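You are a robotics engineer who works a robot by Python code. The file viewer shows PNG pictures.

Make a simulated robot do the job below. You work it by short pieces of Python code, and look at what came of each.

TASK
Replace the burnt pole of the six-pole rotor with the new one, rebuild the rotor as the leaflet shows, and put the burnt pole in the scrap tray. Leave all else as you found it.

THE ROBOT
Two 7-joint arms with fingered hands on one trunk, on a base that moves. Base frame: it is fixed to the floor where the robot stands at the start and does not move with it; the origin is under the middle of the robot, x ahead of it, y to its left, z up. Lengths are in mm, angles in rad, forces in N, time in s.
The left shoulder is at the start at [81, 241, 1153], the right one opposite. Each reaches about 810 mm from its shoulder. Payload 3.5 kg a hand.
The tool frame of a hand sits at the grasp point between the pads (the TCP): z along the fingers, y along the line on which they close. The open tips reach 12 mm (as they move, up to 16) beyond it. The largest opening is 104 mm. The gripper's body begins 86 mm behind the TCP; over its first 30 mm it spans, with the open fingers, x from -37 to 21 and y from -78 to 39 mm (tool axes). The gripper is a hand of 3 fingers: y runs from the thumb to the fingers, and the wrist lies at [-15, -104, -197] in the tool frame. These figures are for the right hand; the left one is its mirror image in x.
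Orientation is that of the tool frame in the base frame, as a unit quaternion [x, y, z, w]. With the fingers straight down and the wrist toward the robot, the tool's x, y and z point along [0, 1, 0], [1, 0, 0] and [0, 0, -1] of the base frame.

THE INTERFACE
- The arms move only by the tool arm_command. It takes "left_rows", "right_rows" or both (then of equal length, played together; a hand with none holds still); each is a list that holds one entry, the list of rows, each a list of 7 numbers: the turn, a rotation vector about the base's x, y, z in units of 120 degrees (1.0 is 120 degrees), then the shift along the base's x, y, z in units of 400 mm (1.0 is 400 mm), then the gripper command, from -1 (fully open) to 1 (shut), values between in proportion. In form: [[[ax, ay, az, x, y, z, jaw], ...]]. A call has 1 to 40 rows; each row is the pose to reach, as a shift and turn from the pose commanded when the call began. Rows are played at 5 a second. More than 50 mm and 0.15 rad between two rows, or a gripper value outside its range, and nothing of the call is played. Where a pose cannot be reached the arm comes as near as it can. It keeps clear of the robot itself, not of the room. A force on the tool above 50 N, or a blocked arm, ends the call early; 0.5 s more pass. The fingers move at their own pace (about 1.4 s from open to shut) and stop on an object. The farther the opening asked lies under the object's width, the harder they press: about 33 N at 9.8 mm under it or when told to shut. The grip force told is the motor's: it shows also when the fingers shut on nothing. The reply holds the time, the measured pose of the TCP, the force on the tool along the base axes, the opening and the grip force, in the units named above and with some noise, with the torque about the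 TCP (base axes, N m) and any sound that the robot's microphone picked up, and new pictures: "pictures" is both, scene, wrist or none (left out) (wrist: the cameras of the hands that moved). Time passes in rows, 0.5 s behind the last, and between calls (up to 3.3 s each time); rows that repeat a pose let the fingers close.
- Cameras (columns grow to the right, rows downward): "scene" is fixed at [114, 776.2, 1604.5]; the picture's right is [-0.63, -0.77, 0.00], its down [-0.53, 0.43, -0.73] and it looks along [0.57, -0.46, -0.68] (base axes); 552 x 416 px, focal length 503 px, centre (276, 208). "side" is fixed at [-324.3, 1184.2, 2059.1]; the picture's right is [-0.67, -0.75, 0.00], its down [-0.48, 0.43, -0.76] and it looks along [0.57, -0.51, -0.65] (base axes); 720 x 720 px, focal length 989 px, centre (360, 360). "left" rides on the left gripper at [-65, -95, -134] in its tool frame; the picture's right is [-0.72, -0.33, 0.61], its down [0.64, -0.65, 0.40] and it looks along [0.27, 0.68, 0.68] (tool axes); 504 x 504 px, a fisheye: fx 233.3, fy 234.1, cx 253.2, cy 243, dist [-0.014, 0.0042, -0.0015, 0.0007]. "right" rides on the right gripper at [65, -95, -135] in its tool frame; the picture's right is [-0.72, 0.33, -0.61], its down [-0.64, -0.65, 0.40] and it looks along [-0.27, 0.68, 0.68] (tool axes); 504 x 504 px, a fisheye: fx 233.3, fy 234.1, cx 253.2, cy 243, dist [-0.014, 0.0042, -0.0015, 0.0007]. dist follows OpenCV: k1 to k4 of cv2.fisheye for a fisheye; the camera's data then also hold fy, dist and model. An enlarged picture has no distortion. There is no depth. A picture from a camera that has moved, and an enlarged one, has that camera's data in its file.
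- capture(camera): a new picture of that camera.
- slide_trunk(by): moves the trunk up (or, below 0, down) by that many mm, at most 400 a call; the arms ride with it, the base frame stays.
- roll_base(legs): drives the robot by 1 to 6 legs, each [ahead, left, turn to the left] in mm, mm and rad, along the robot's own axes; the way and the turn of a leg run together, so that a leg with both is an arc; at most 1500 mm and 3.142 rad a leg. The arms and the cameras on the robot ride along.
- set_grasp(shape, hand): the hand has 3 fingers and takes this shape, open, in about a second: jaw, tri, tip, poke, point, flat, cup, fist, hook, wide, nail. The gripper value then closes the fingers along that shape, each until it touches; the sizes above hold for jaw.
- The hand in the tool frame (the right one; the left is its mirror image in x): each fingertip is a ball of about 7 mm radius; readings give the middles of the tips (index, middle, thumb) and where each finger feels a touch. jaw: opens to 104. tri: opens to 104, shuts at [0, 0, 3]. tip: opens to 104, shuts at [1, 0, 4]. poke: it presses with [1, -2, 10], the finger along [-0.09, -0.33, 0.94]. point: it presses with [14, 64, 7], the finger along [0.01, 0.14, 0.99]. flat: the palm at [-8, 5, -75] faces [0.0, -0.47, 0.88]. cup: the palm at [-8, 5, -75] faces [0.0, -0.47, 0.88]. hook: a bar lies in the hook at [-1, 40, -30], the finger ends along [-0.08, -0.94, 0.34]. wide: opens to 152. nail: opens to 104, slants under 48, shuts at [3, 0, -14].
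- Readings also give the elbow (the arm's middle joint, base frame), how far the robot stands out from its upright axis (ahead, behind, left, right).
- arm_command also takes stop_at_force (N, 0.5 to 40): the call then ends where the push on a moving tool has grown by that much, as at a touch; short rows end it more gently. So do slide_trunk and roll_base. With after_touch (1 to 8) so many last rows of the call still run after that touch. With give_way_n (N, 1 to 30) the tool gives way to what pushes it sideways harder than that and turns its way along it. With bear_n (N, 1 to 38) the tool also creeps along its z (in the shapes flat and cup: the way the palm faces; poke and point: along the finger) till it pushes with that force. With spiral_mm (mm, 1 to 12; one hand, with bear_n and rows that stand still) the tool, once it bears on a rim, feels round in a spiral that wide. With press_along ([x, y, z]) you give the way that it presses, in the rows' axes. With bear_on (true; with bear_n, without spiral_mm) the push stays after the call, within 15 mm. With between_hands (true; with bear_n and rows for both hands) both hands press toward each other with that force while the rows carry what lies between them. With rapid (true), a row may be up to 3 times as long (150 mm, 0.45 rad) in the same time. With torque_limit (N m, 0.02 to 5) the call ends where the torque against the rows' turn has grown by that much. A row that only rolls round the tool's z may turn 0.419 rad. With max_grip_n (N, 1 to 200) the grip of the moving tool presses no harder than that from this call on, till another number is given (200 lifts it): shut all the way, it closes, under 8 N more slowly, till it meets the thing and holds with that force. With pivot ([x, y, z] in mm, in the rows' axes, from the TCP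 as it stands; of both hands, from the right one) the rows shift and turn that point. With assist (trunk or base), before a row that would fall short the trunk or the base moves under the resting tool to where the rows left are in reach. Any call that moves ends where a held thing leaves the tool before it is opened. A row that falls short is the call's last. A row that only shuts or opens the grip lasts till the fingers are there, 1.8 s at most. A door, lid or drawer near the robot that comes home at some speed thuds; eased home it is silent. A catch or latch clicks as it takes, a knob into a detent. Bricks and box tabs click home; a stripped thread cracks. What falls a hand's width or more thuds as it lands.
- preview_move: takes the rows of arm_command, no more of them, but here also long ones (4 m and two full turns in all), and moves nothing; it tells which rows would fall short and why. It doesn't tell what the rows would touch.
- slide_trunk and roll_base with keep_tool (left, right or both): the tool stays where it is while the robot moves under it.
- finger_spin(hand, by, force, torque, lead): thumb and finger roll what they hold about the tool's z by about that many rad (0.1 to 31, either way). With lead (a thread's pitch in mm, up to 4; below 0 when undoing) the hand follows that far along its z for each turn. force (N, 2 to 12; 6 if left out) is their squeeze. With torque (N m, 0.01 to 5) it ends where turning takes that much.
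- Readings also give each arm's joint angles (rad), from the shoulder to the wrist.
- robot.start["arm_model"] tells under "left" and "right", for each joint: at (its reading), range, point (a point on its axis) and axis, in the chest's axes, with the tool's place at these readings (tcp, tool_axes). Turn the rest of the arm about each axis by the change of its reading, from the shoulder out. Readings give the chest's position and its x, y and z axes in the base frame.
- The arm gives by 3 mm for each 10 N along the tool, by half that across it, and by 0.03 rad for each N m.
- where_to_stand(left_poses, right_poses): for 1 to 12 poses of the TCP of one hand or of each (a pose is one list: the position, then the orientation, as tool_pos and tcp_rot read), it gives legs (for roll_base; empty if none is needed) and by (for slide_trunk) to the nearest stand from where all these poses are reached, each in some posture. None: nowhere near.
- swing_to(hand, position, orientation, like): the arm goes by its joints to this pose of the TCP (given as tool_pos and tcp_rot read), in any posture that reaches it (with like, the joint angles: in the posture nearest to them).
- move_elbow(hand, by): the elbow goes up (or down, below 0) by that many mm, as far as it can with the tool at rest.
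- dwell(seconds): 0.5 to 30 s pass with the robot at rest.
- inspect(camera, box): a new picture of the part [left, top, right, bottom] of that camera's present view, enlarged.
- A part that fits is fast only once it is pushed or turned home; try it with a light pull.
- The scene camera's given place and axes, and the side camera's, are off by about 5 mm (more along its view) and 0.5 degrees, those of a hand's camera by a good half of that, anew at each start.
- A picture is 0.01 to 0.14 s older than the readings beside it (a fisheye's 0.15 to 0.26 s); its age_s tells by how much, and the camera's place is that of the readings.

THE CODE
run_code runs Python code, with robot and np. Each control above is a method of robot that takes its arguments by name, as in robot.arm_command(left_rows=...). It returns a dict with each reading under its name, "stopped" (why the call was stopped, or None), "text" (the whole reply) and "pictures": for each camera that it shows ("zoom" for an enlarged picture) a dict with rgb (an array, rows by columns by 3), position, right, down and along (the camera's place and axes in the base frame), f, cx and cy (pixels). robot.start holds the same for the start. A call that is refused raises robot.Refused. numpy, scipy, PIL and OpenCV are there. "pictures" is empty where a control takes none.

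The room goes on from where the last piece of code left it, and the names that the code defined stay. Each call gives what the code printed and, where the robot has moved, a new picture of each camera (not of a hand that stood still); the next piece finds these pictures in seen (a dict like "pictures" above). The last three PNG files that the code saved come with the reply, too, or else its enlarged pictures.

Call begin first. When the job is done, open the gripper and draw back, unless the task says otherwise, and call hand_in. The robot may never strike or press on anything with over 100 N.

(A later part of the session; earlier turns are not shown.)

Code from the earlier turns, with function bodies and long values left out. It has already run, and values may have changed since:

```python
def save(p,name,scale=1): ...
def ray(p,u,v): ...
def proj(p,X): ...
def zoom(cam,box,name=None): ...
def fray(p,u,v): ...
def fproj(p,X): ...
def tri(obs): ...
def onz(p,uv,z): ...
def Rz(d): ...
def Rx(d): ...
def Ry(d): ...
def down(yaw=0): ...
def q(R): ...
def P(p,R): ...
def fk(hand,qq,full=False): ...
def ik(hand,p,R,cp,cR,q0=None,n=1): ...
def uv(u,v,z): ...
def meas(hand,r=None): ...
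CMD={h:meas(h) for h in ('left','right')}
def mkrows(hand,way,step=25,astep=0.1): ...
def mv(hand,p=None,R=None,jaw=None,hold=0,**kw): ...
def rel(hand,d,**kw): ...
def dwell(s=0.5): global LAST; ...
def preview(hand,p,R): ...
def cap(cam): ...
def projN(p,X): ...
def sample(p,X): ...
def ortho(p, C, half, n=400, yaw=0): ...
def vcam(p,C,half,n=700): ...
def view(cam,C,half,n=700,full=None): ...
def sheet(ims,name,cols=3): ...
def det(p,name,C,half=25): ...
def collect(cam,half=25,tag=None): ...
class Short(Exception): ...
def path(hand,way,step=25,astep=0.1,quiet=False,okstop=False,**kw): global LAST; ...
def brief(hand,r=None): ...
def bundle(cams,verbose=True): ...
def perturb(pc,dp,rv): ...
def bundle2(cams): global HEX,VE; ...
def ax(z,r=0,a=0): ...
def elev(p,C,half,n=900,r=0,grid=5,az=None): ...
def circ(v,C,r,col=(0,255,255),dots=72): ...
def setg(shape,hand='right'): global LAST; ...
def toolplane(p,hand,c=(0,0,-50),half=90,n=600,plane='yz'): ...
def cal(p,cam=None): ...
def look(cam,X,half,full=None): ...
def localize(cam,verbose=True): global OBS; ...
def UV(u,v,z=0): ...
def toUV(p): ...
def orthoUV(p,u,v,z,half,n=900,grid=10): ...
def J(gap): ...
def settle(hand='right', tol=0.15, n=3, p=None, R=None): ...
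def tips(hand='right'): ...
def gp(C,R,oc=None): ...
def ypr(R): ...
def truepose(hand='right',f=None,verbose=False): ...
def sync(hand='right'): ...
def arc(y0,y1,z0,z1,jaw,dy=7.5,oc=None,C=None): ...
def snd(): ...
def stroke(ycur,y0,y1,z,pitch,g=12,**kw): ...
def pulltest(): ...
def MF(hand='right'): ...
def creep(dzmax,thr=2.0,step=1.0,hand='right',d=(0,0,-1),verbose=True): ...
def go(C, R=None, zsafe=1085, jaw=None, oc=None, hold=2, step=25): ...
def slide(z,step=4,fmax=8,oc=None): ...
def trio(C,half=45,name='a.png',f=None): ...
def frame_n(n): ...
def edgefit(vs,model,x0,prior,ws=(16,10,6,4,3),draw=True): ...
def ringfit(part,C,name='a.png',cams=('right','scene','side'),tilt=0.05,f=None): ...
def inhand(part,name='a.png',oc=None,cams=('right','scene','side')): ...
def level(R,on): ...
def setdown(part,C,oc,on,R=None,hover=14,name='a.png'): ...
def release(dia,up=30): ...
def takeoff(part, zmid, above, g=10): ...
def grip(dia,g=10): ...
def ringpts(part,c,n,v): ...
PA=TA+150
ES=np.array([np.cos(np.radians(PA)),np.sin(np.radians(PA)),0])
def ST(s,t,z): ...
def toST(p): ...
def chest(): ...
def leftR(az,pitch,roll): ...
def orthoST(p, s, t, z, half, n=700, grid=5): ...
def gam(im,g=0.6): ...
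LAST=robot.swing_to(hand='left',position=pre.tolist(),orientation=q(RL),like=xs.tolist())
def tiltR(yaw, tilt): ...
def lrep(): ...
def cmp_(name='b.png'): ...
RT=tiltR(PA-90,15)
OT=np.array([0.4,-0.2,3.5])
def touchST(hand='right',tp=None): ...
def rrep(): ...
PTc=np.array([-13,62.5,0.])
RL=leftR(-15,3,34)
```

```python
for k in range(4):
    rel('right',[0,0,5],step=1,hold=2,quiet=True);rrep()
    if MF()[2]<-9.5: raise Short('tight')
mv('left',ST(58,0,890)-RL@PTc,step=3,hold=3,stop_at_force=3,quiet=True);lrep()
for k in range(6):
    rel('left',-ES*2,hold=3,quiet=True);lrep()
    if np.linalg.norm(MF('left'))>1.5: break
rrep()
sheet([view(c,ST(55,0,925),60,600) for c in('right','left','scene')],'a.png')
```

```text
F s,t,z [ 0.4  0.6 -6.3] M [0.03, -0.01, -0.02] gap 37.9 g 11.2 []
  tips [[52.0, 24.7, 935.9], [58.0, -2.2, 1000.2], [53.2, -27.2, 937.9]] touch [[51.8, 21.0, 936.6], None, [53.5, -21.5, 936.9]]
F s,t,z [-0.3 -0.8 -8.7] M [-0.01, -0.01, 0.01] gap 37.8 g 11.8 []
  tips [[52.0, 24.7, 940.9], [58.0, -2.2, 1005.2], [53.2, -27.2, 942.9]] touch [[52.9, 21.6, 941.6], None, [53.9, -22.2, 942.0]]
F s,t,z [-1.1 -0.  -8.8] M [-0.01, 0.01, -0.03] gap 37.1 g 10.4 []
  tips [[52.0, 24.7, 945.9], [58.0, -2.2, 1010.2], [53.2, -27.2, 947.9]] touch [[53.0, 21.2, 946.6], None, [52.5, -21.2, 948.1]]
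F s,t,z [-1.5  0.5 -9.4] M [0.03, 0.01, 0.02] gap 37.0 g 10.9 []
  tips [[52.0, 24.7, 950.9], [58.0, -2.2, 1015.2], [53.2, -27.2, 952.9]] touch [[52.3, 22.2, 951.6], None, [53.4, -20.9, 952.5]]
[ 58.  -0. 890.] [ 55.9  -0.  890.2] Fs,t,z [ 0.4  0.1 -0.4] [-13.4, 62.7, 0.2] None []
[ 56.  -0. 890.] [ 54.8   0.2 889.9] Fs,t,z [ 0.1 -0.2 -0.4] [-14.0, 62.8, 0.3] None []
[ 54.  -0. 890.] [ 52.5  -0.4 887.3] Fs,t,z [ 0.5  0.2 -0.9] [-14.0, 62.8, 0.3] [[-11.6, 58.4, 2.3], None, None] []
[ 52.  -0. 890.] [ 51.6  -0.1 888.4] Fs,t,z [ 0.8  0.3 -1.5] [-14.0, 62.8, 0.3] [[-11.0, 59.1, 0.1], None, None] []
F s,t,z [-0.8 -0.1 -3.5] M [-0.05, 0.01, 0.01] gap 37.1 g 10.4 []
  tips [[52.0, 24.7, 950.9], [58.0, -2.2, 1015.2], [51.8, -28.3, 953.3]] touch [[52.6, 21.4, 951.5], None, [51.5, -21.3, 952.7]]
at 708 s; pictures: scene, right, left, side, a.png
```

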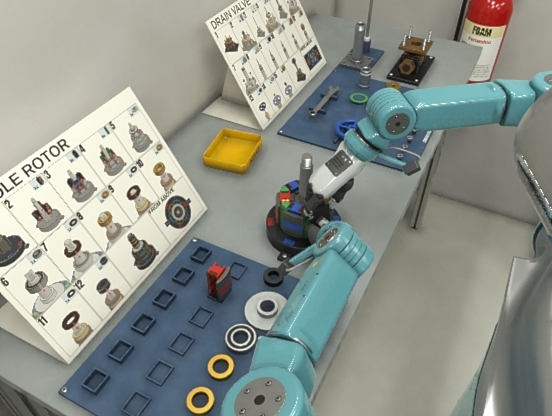

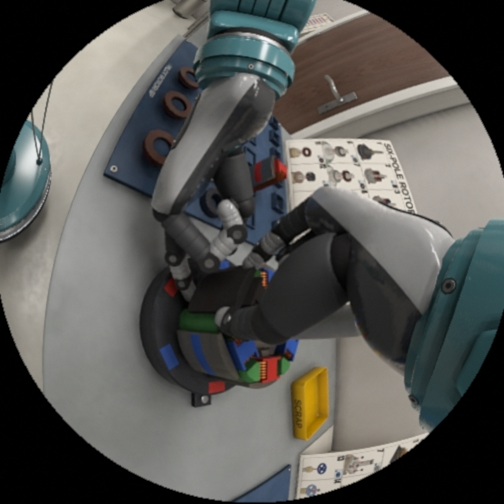

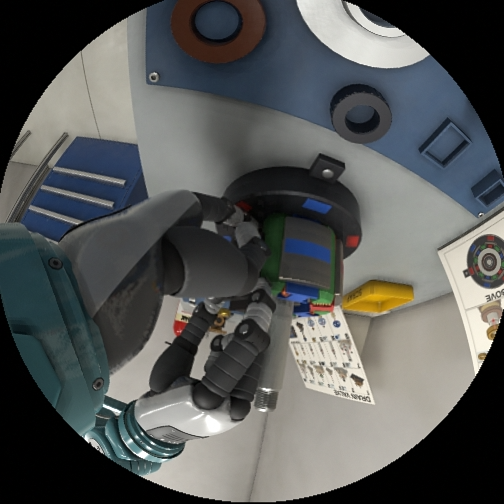

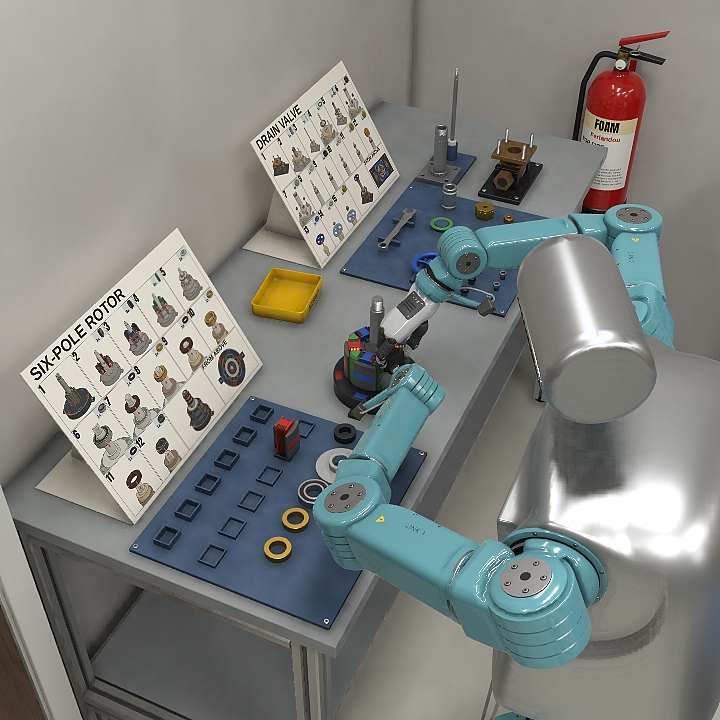

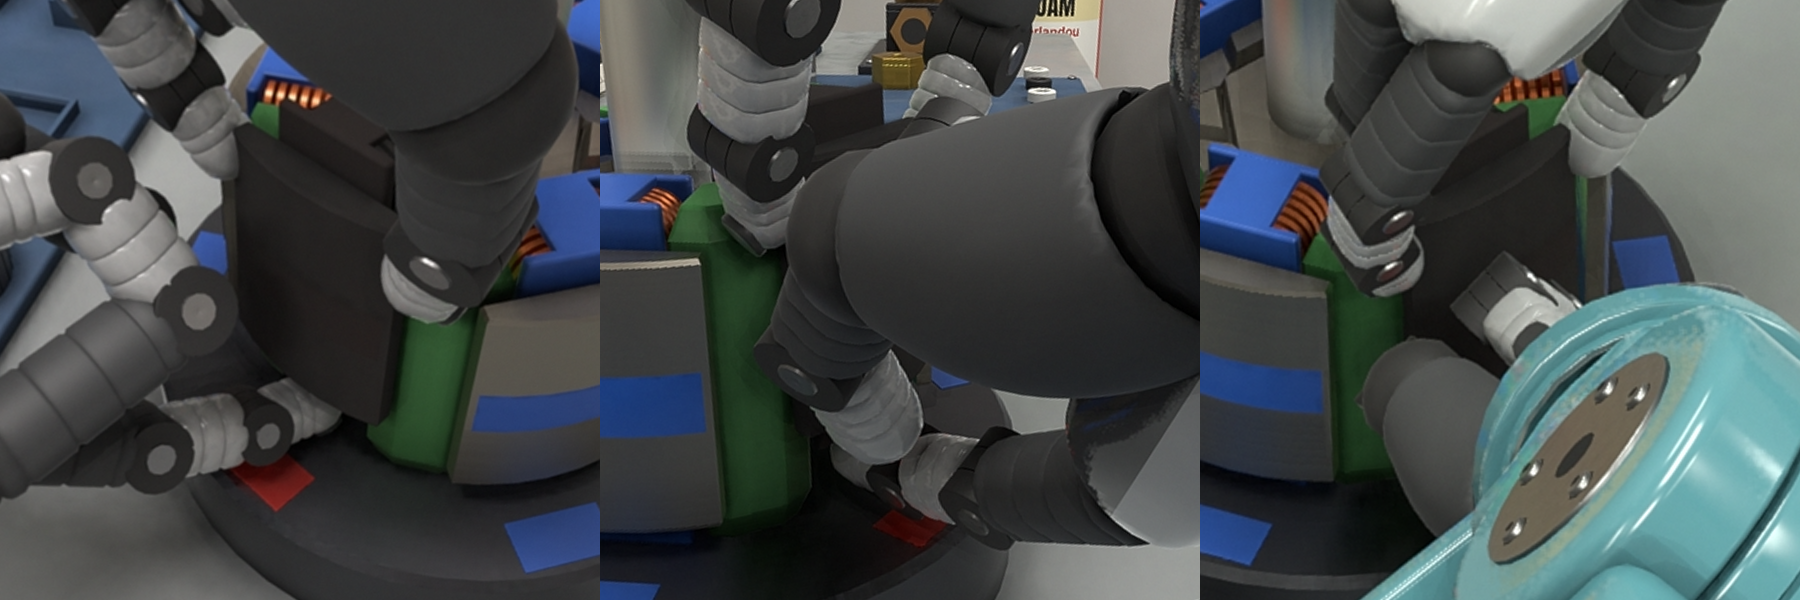

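```python
for k in range(3):
    rel('left',-ES*1.8,hold=3,quiet=True);lrep()
    lt=LAST.get('left_touch')
    if MF('left')@ES>4 or (lt and (lt[1] or lt[2])): break
rrep()
sheet([view(c,ST(55,0,925),60,600) for c in('right','left','scene')],'a.png')
```

```text
[ 50.2  -0.  890. ] [ 49.1   0.1 888.9] Fs,t,z [ 0.6  0.1 -0.7] [-14.0, 62.8, 0.3] [[-11.4, 56.0, -0.8], None, None] []
[ 48.4  -0.  890. ] [ 47.4   0.3 889.8] Fs,t,z [ 0.4 -0.5 -0.8] [-13.3, 62.5, -0.1] [[-10.1, 58.0, -1.3], None, None] []
[ 46.6  -0.  890. ] [ 45.9   0.6 889.4] Fs,t,z [ 1.1 -0.1 -1.4] [-14.2, 62.7, 0.7] [[-9.8, 56.8, -3.4], None, None] []
F s,t,z [-0.7 -0.6 -2.5] M [0.0, -0.05, -0.02] gap 37.2 g 10.9 []
  tips [[52.0, 24.7, 950.9], [58.0, -2.2, 1015.2], [51.8, -28.3, 953.3]] touch [[52.4, 20.9, 950.6], None, [52.9, -21.3, 952.7]]
at 711 s; pictures: scene, left, side, a.png
```

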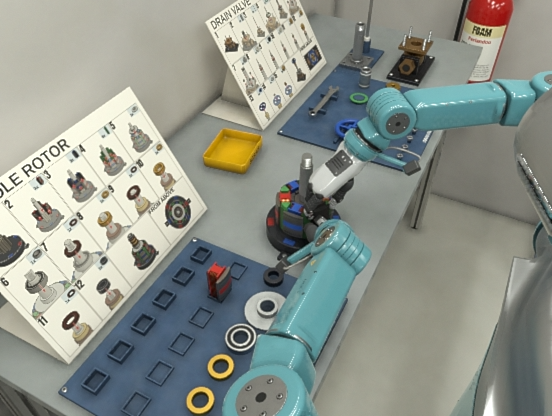

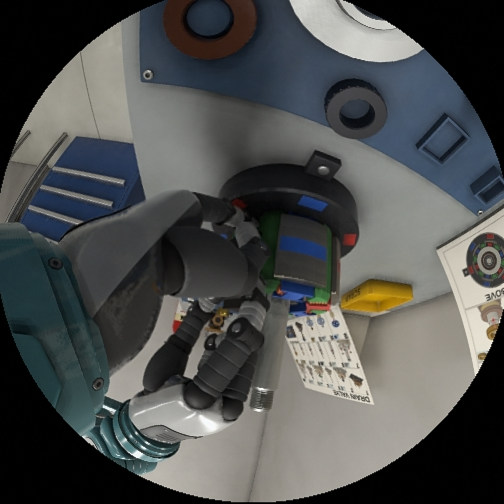

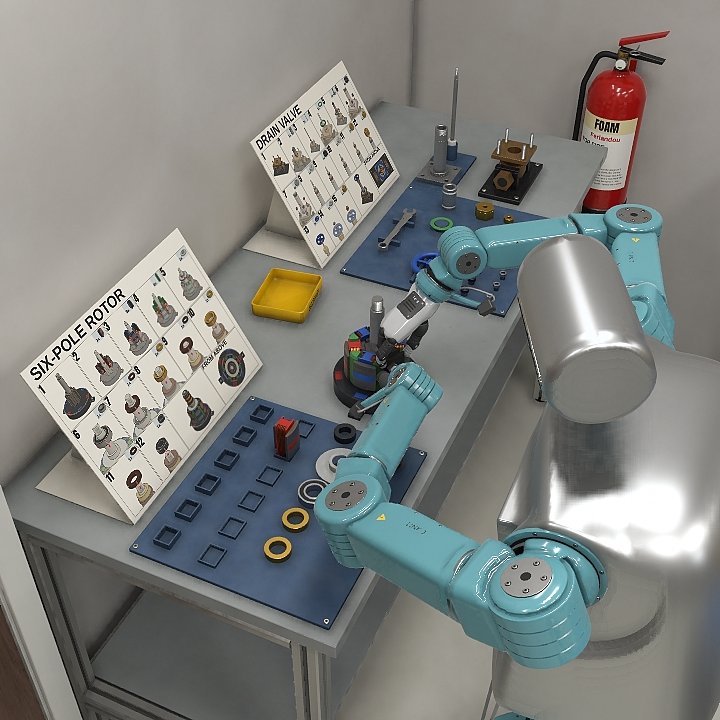

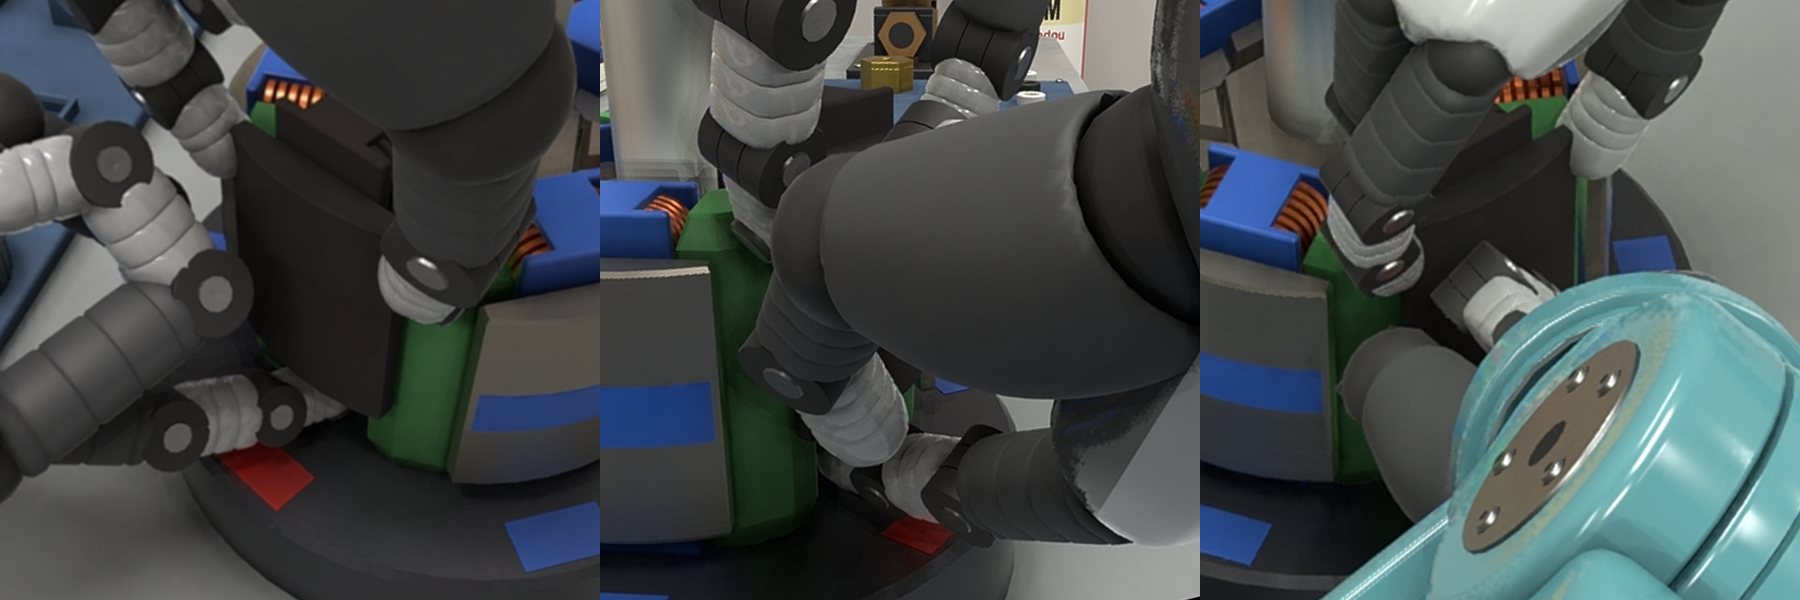

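```python
rel('left',[0,0,1.5],hold=3,quiet=True);lrep()
mv('right',jaw=J(52),hold=5,quiet=True);rrep();lrep()
mv('right',gp(ST(53,0,1020),RT,OT),step=6,hold=2,stop_at_force=4)
for k in range(5):
    rel('left',[0,0,3],step=1,hold=3,quiet=True);lrep()
    if MF('left')[2]<-10: break
sheet([view(c,ST(50,0,945),60,600) for c in('right','left','scene')],'a.png')
```

```text
[ 46.6  -0.  891.5] [ 45.5  -0.9 889.8] Fs,t,z [ 0.7  0.2 -2. ] [-13.9, 63.9, 0.2] [[-10.8, 58.3, -3.8], None, None] []
F s,t,z [-0.1 -0.1 -0.3] M [-0.02, 0.02, 0.0] gap 51.8 g 0.1 []
  tips [[51.8, 33.0, 951.0], [55.8, -2.7, 1003.6], [52.3, -34.2, 953.0]] touch []
[ 46.6  -0.  891.5] [ 45.4  -0.9 890.4] Fs,t,z [ 1.1  0.  -3.4] [-13.5, 63.2, 0.5] [[-11.0, 57.7, -3.2], None, None] []
t717.1 right p[ 596.6  274.9 1022.8] ypr[ 83.5   0.2 -14.9] F[0.0, -1.0, 0.5] mF[-0.04, -0.16, 0.08] M[0.0, 0.01, -0.01] gap51.9 grip0.1 stop:None
[ 46.6  -0.  894.5] [ 46.2   1.5 893.4] Fs,t,z [ 0.9 -0.3 -4.3] [-13.5, 63.2, 0.5] [[-10.4, 58.0, -4.7], None, None] []
[ 46.6  -0.  897.5] [ 46.5   1.3 896.6] Fs,t,z [ 1.   0.1 -3.9] [-14.2, 62.7, -0.6] [[-10.8, 58.1, -3.4], None, None] []
[ 46.6  -0.  900.5] [ 46.2   1.  898.4] Fs,t,z [ 1.2  0.9 -3.7] [-14.2, 62.7, -0.6] [[-11.8, 57.1, -2.7], None, None] []
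[ 46.6  -0.  903.5] [ 46.1   0.4 901.3] Fs,t,z [ 1.3  0.2 -4. ] [-14.3, 62.8, 0.2] [[-10.7, 58.2, -4.2], None, None] []
[ 46.6  -0.  906.5] [ 46.    0.8 903.8] Fs,t,z [ 2.2  0.4 -4.4] [-14.3, 62.8, 0.2] [[-11.3, 58.7, -4.5], None, None] []
at 724 s; pictures: scene, right, left, side, a.png
```

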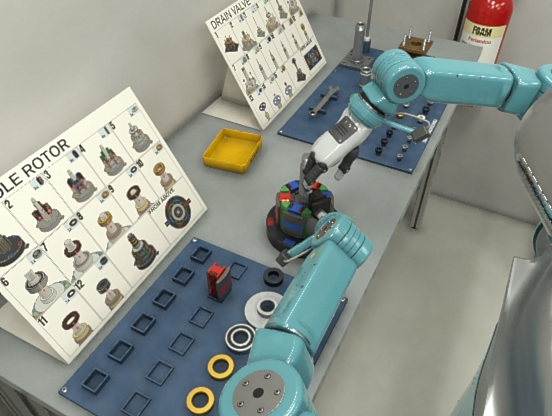

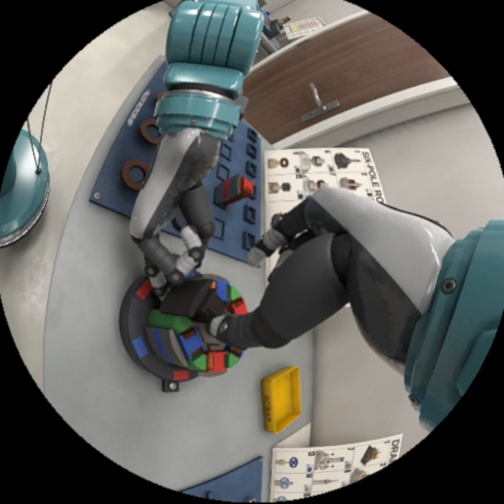

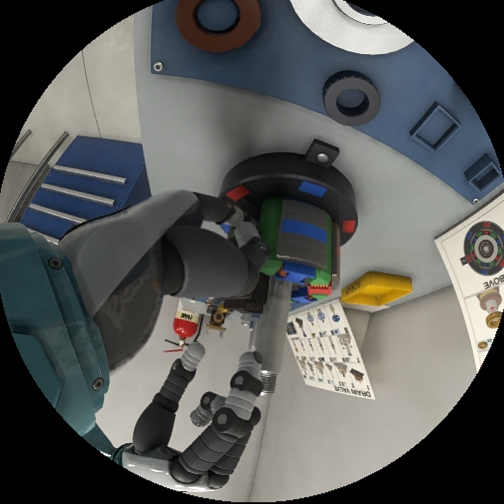

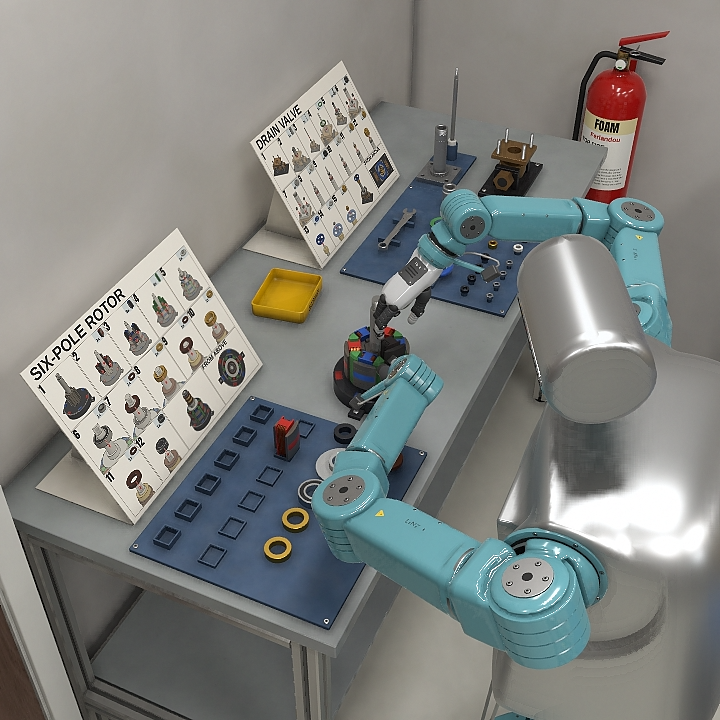

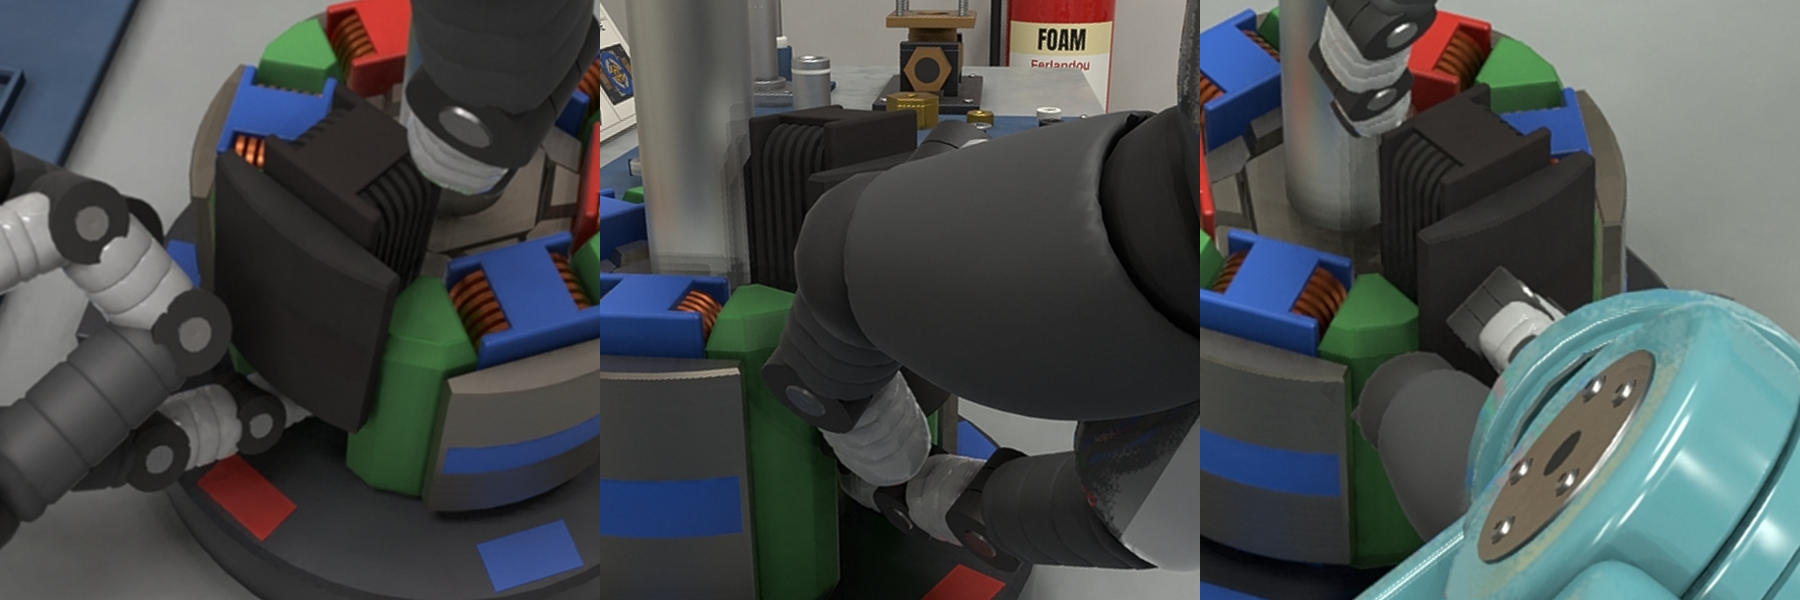

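```python
RT=tiltR(PA-90,8)
mv('right',gp(ST(42,0,1012),RT,OT),RT,J(42),hold=2,quiet=True)
mv('right',gp(ST(42,0,995),RT,OT),step=5,hold=3,quiet=True);sync()
mv('right',gp(ST(42,0,967),RT,OT),RT,step=3,hold=3,stop_at_force=3,quiet=True);CMD['right']=truepose('right');print(toST(CMD['right'][0]+CMD['right'][1]@OT));rrep();lrep()
sheet([view(c,ST(42,0,965),45,600) for c in('right','left','scene')],'a.png')
```

```text
sync [ 0.98 -0.45 -0.8 ] [ 0.48 -0.11 -0.04]
[ 42.745   0.878 967.744]
F s,t,z [-0.4 -0.2  0.3] M [-0.01, -0.02, 0.02] gap 41.4 g 0.0 []
  tips [[42.3, 28.8, 967.6], [40.9, -1.8, 1019.5], [42.2, -28.3, 967.7]] touch []
[ 46.6  -0.  906.5] [ 45.9   1.  904.2] Fs,t,z [ 0.9  0.4 -3.5] [-14.5, 62.4, -0.2] [[-11.3, 58.2, -3.3], None, None] []
at 729 s; pictures: scene, right, left, side, a.png
```

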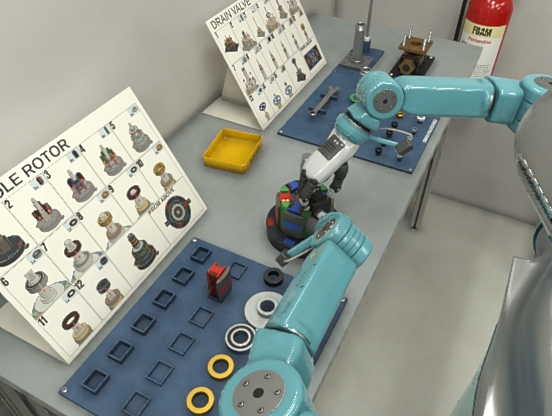

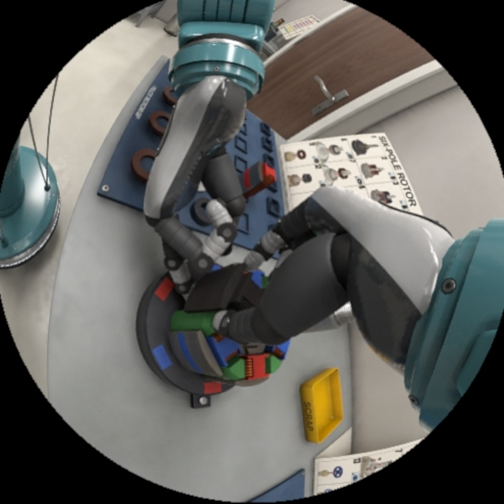

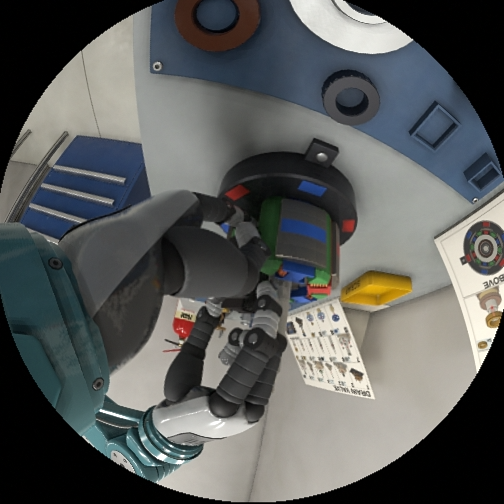

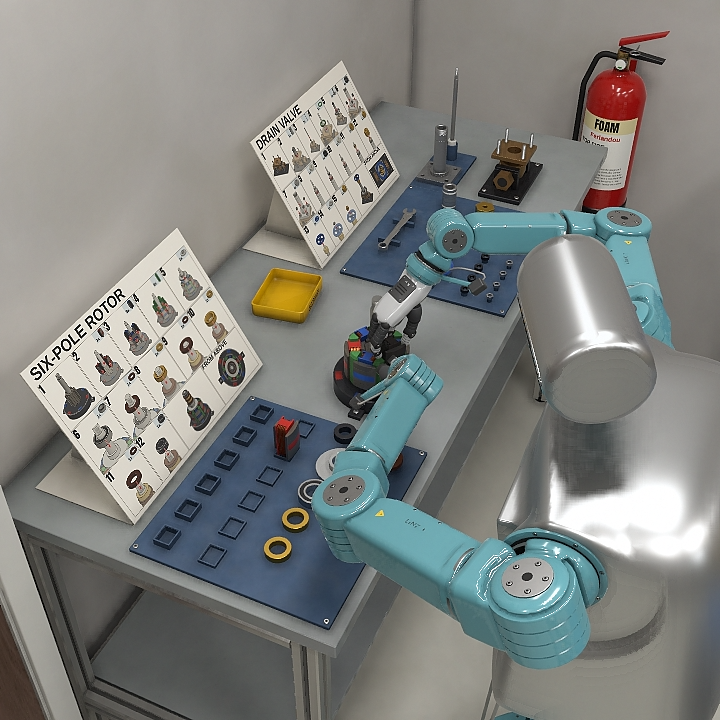

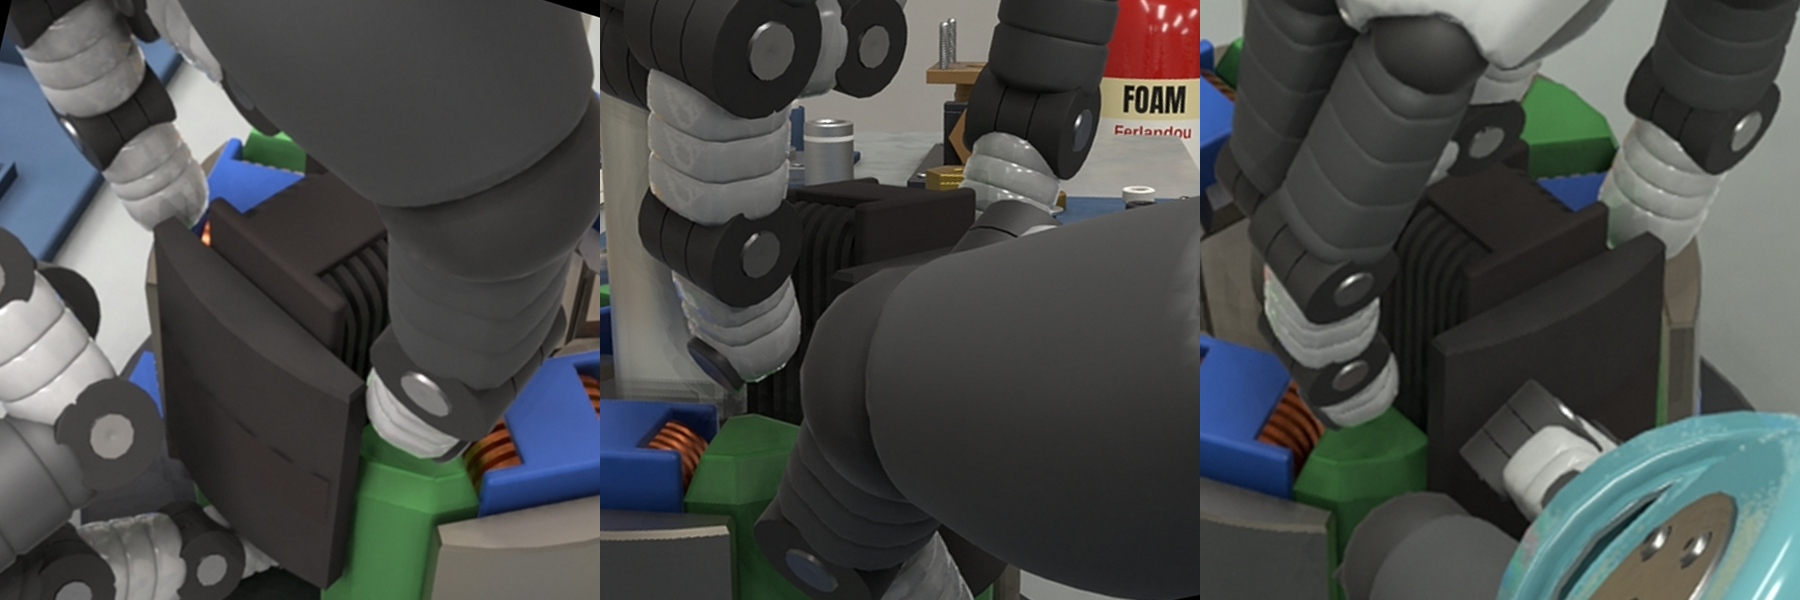

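```python
mv('right',gp(ST(41.4,0.2,966.5),RT,OT),RT,hold=2,quiet=True)
for g in (30,22,8):
    mv('right',jaw=J(g),hold=5,max_grip_n=16,quiet=True);rrep()
for k in range(3):
    rel('right',[0,0,2.5],step=1.25,hold=3,quiet=True);rrep();lrep()
sheet([view(c,ST(42,0,965),50,600) for c in('right','left','scene')],'a.png')
```

```text
F s,t,z [-0.2 -0.   0.2] M [-0.01, 0.01, 0.01] gap 23.2 g 0.4 []
  tips [[40.5, 19.8, 966.6], [40.4, -3.5, 1021.5], [41.1, -20.7, 967.3]] touch [[42.3, 14.5, 966.8], None, [43.1, -15.3, 968.9]]
F s,t,z [-0.3  0.1  0.3] M [0.0, -0.01, 0.03] gap 24.5 g 5.0 []
  tips [[40.5, 19.8, 966.6], [40.0, -2.7, 1022.4], [40.7, -19.4, 966.6]] touch [[42.5, 13.6, 967.0], None, [42.0, -14.3, 968.1]]
F s,t,z [-0.4  0.1  0.2] M [0.03, 0.01, 0.02] gap 22.4 g 6.8 []
  tips [[40.1, 17.1, 966.1], [40.4, -1.4, 1029.2], [40.7, -19.4, 966.6]] touch [[40.7, 13.6, 965.4], None, [41.2, -13.8, 968.4]]
F s,t,z [-0.2  0.6 -1.1] M [0.02, 0.0, 0.03] gap 22.4 g 7.1 []
  tips [[40.1, 17.1, 968.6], [40.4, -1.4, 1031.7], [40.7, -19.4, 969.1]] touch [[40.7, 13.6, 969.2], None, [41.4, -13.4, 970.2]]
[ 46.6  -0.  906.5] [ 46.3   0.8 905.3] Fs,t,z [ 0.7  0.2 -2.7] [-13.9, 62.1, 0.0] [[-11.2, 57.2, -4.3], None, None] []
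F s,t,z [-0.1  0.3 -2.8] M [-0.04, 0.02, -0.03] gap 20.7 g 16.5 []
  tips [[40.1, 17.1, 971.1], [40.4, -1.4, 1034.2], [41.1, -18.8, 972.1]] touch [[39.9, 13.3, 971.3], None, [41.9, -14.1, 971.5]]
[ 46.6  -0.  906.5] [ 46.4   0.7 907.6] Fs,t,z [ 0.  -0.1 -0.5] [-12.7, 60.5, -0.6] None []
F s,t,z [ 0.4 -0.3 -3.2] M [-0.02, 0.02, -0.01] gap 20.7 g 15.6 []
  tips [[40.1, 17.1, 973.6], [40.4, -1.4, 1036.7], [41.1, -18.8, 974.6]] touch [[41.0, 13.7, 974.3], None, [40.4, -14.1, 974.7]]
[ 46.6  -0.  906.5] [ 46.1   0.2 904.1] Fs,t,z [-0.5 -0.1  0.1] [-14.0, 63.6, 0.0] None []
at 739 s; pictures: scene, right, side, a.png
```

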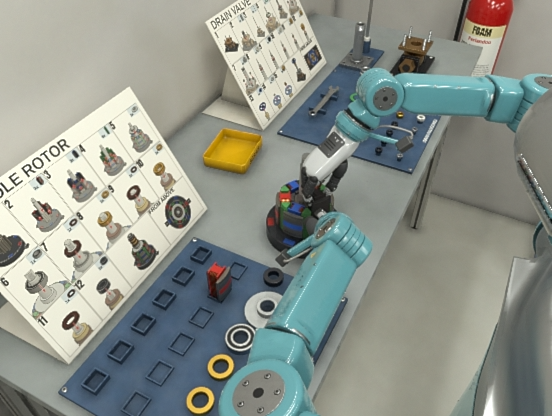

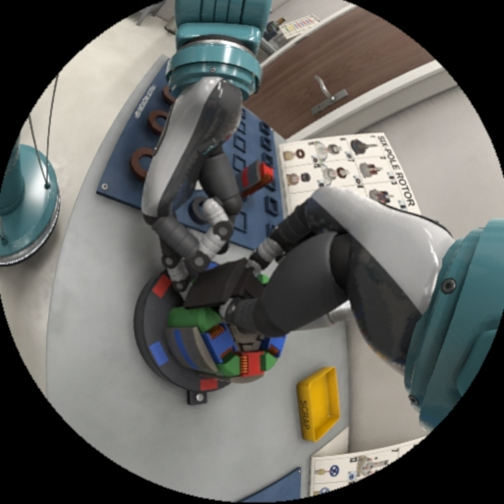

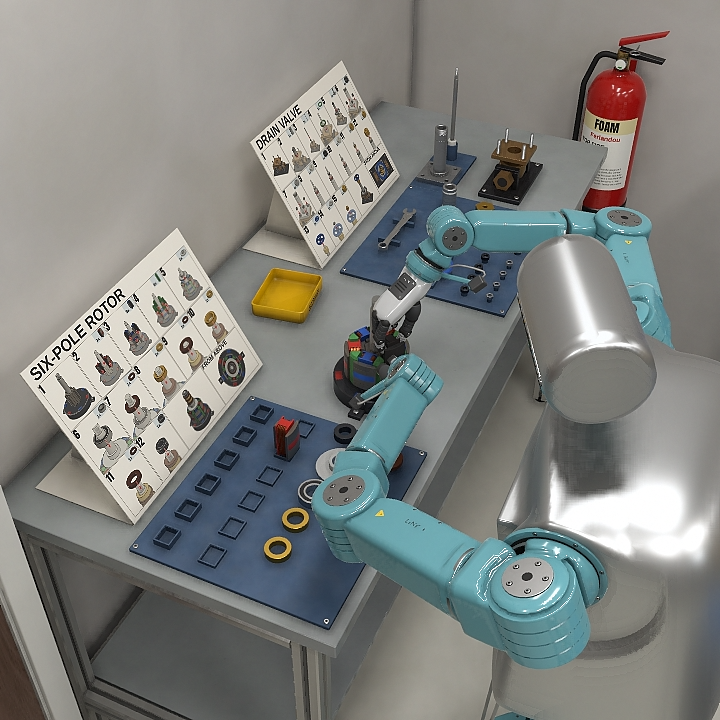

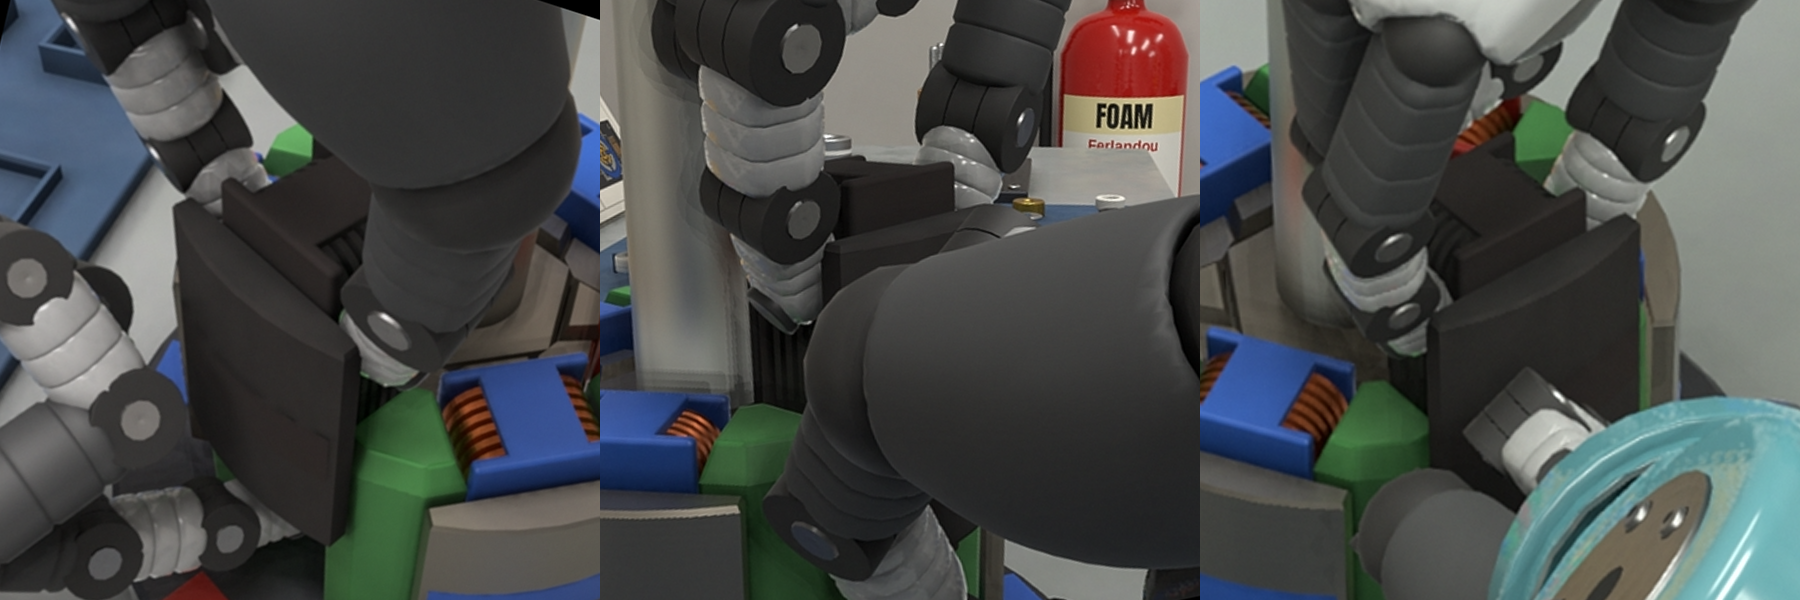

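```python
mv('left',ST(70,0,905)-RL@PTc,step=3,hold=1,stop_at_force=3,quiet=True);lrep()
mv('left',ST(115,10,915)-RL@PTc,step=10,hold=2,quiet=True)
for k in range(5):
    r=rel('right',[0,0,10],step=2,hold=3,stop_at_force=5,quiet=True);rrep()
    if r['stopped']: break
sheet([view(c,ST(42,0,960),75,600) for c in('right','left','scene')],'a.png')
```

```text
Traceback (most recent call last):
  File "code75", line 2, in <module>
    mv('left',ST(70,0,905)-RL@PTc,step=3,hold=1,stop_at_force=3,quiet=True);lrep()
                                                                            ~~~~^^
  File "code54", line 3, in lrep
    F=MF('left');print(toST(CMD['left'][0]+RL@PTc).round(1),toST(tips('left')[0]).round(1),'Fs,t,z',np.round([F@ES,F@ET,F[2]],1),LAST['left_fingertips'][0],LAST.get('left_touch'),snd())
  File "code31", line 2, in MF
    def MF(hand='right'): return np.array(LAST[hand+'_mean force'])
                                          ~~~~^^^^^^^^^^^^^^^^^^^^
KeyError: 'left_mean force'
at 741 s; pictures: scene, left, side
```

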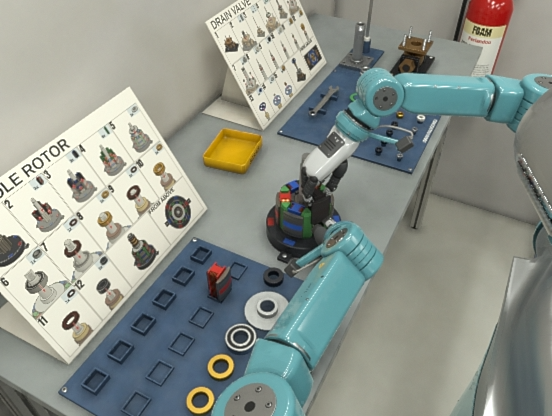

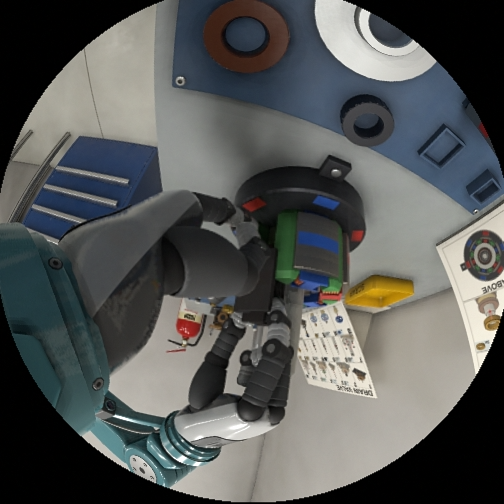

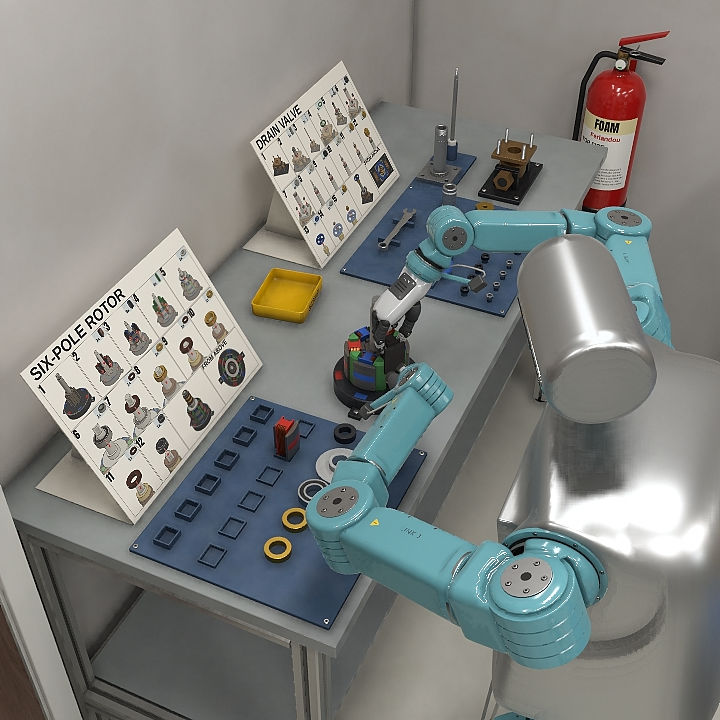

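```python
def MF(hand='right'): return np.array(LAST.get(hand+'_mean force') or LAST[hand+'_force'])
print(LAST['stopped'])
mv('left',ST(115,10,915)-RL@PTc,step=10,hold=2,quiet=True)
for k in range(5):
    r=rel('right',[0,0,10],step=2,hold=3,stop_at_force=5,quiet=True);rrep()
    if r['stopped']: break
sheet([view(c,ST(42,0,960),75,600) for c in('right','left','scene')],'a.png')
```

```text
None
F s,t,z [ 0.1  0.1 -3.5] M [-0.01, -0.02, 0.03] gap 20.7 g 15.9 []
  tips [[40.1, 17.1, 983.6], [40.4, -1.4, 1046.7], [39.7, -19.3, 984.2]] touch [[41.1, 13.5, 983.1], None, [42.0, -12.9, 984.6]]
F s,t,z [-0.1  0.  -3.4] M [0.02, 0.01, 0.0] gap 20.7 g 16.2 []
  tips [[40.1, 17.1, 993.6], [40.4, -1.4, 1056.7], [39.7, -19.3, 994.2]] touch [[41.3, 13.3, 993.7], None, [41.1, -13.7, 994.8]]
F s,t,z [-0.2 -0.3 -3.6] M [-0.01, 0.01, -0.02] gap 20.7 g 16.0 []
  tips [[40.1, 17.1, 1003.6], [40.4, -1.4, 1066.7], [39.7, -19.3, 1004.2]] touch [[41.6, 13.7, 1003.3], None, [39.7, -13.8, 1004.7]]
F s,t,z [ 0.1 -0.2 -3.7] M [-0.03, 0.0, 0.01] gap 20.7 g 16.2 []
  tips [[40.1, 17.1, 1013.6], [40.4, -1.4, 1076.7], [39.7, -19.3, 1014.2]] touch [[41.3, 13.3, 1013.9], None, [40.9, -13.7, 1015.2]]
F s,t,z [ 0.1 -0.  -3.6] M [0.01, -0.01, 0.0] gap 20.7 g 16.1 []
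  tips [[40.1, 17.1, 1023.6], [40.4, -1.4, 1086.7], [39.7, -19.3, 1024.2]] touch [[40.8, 13.3, 1023.6], None, [39.6, -12.9, 1025.3]]
at 752 s; pictures: scene, right, left, side, a.png
```

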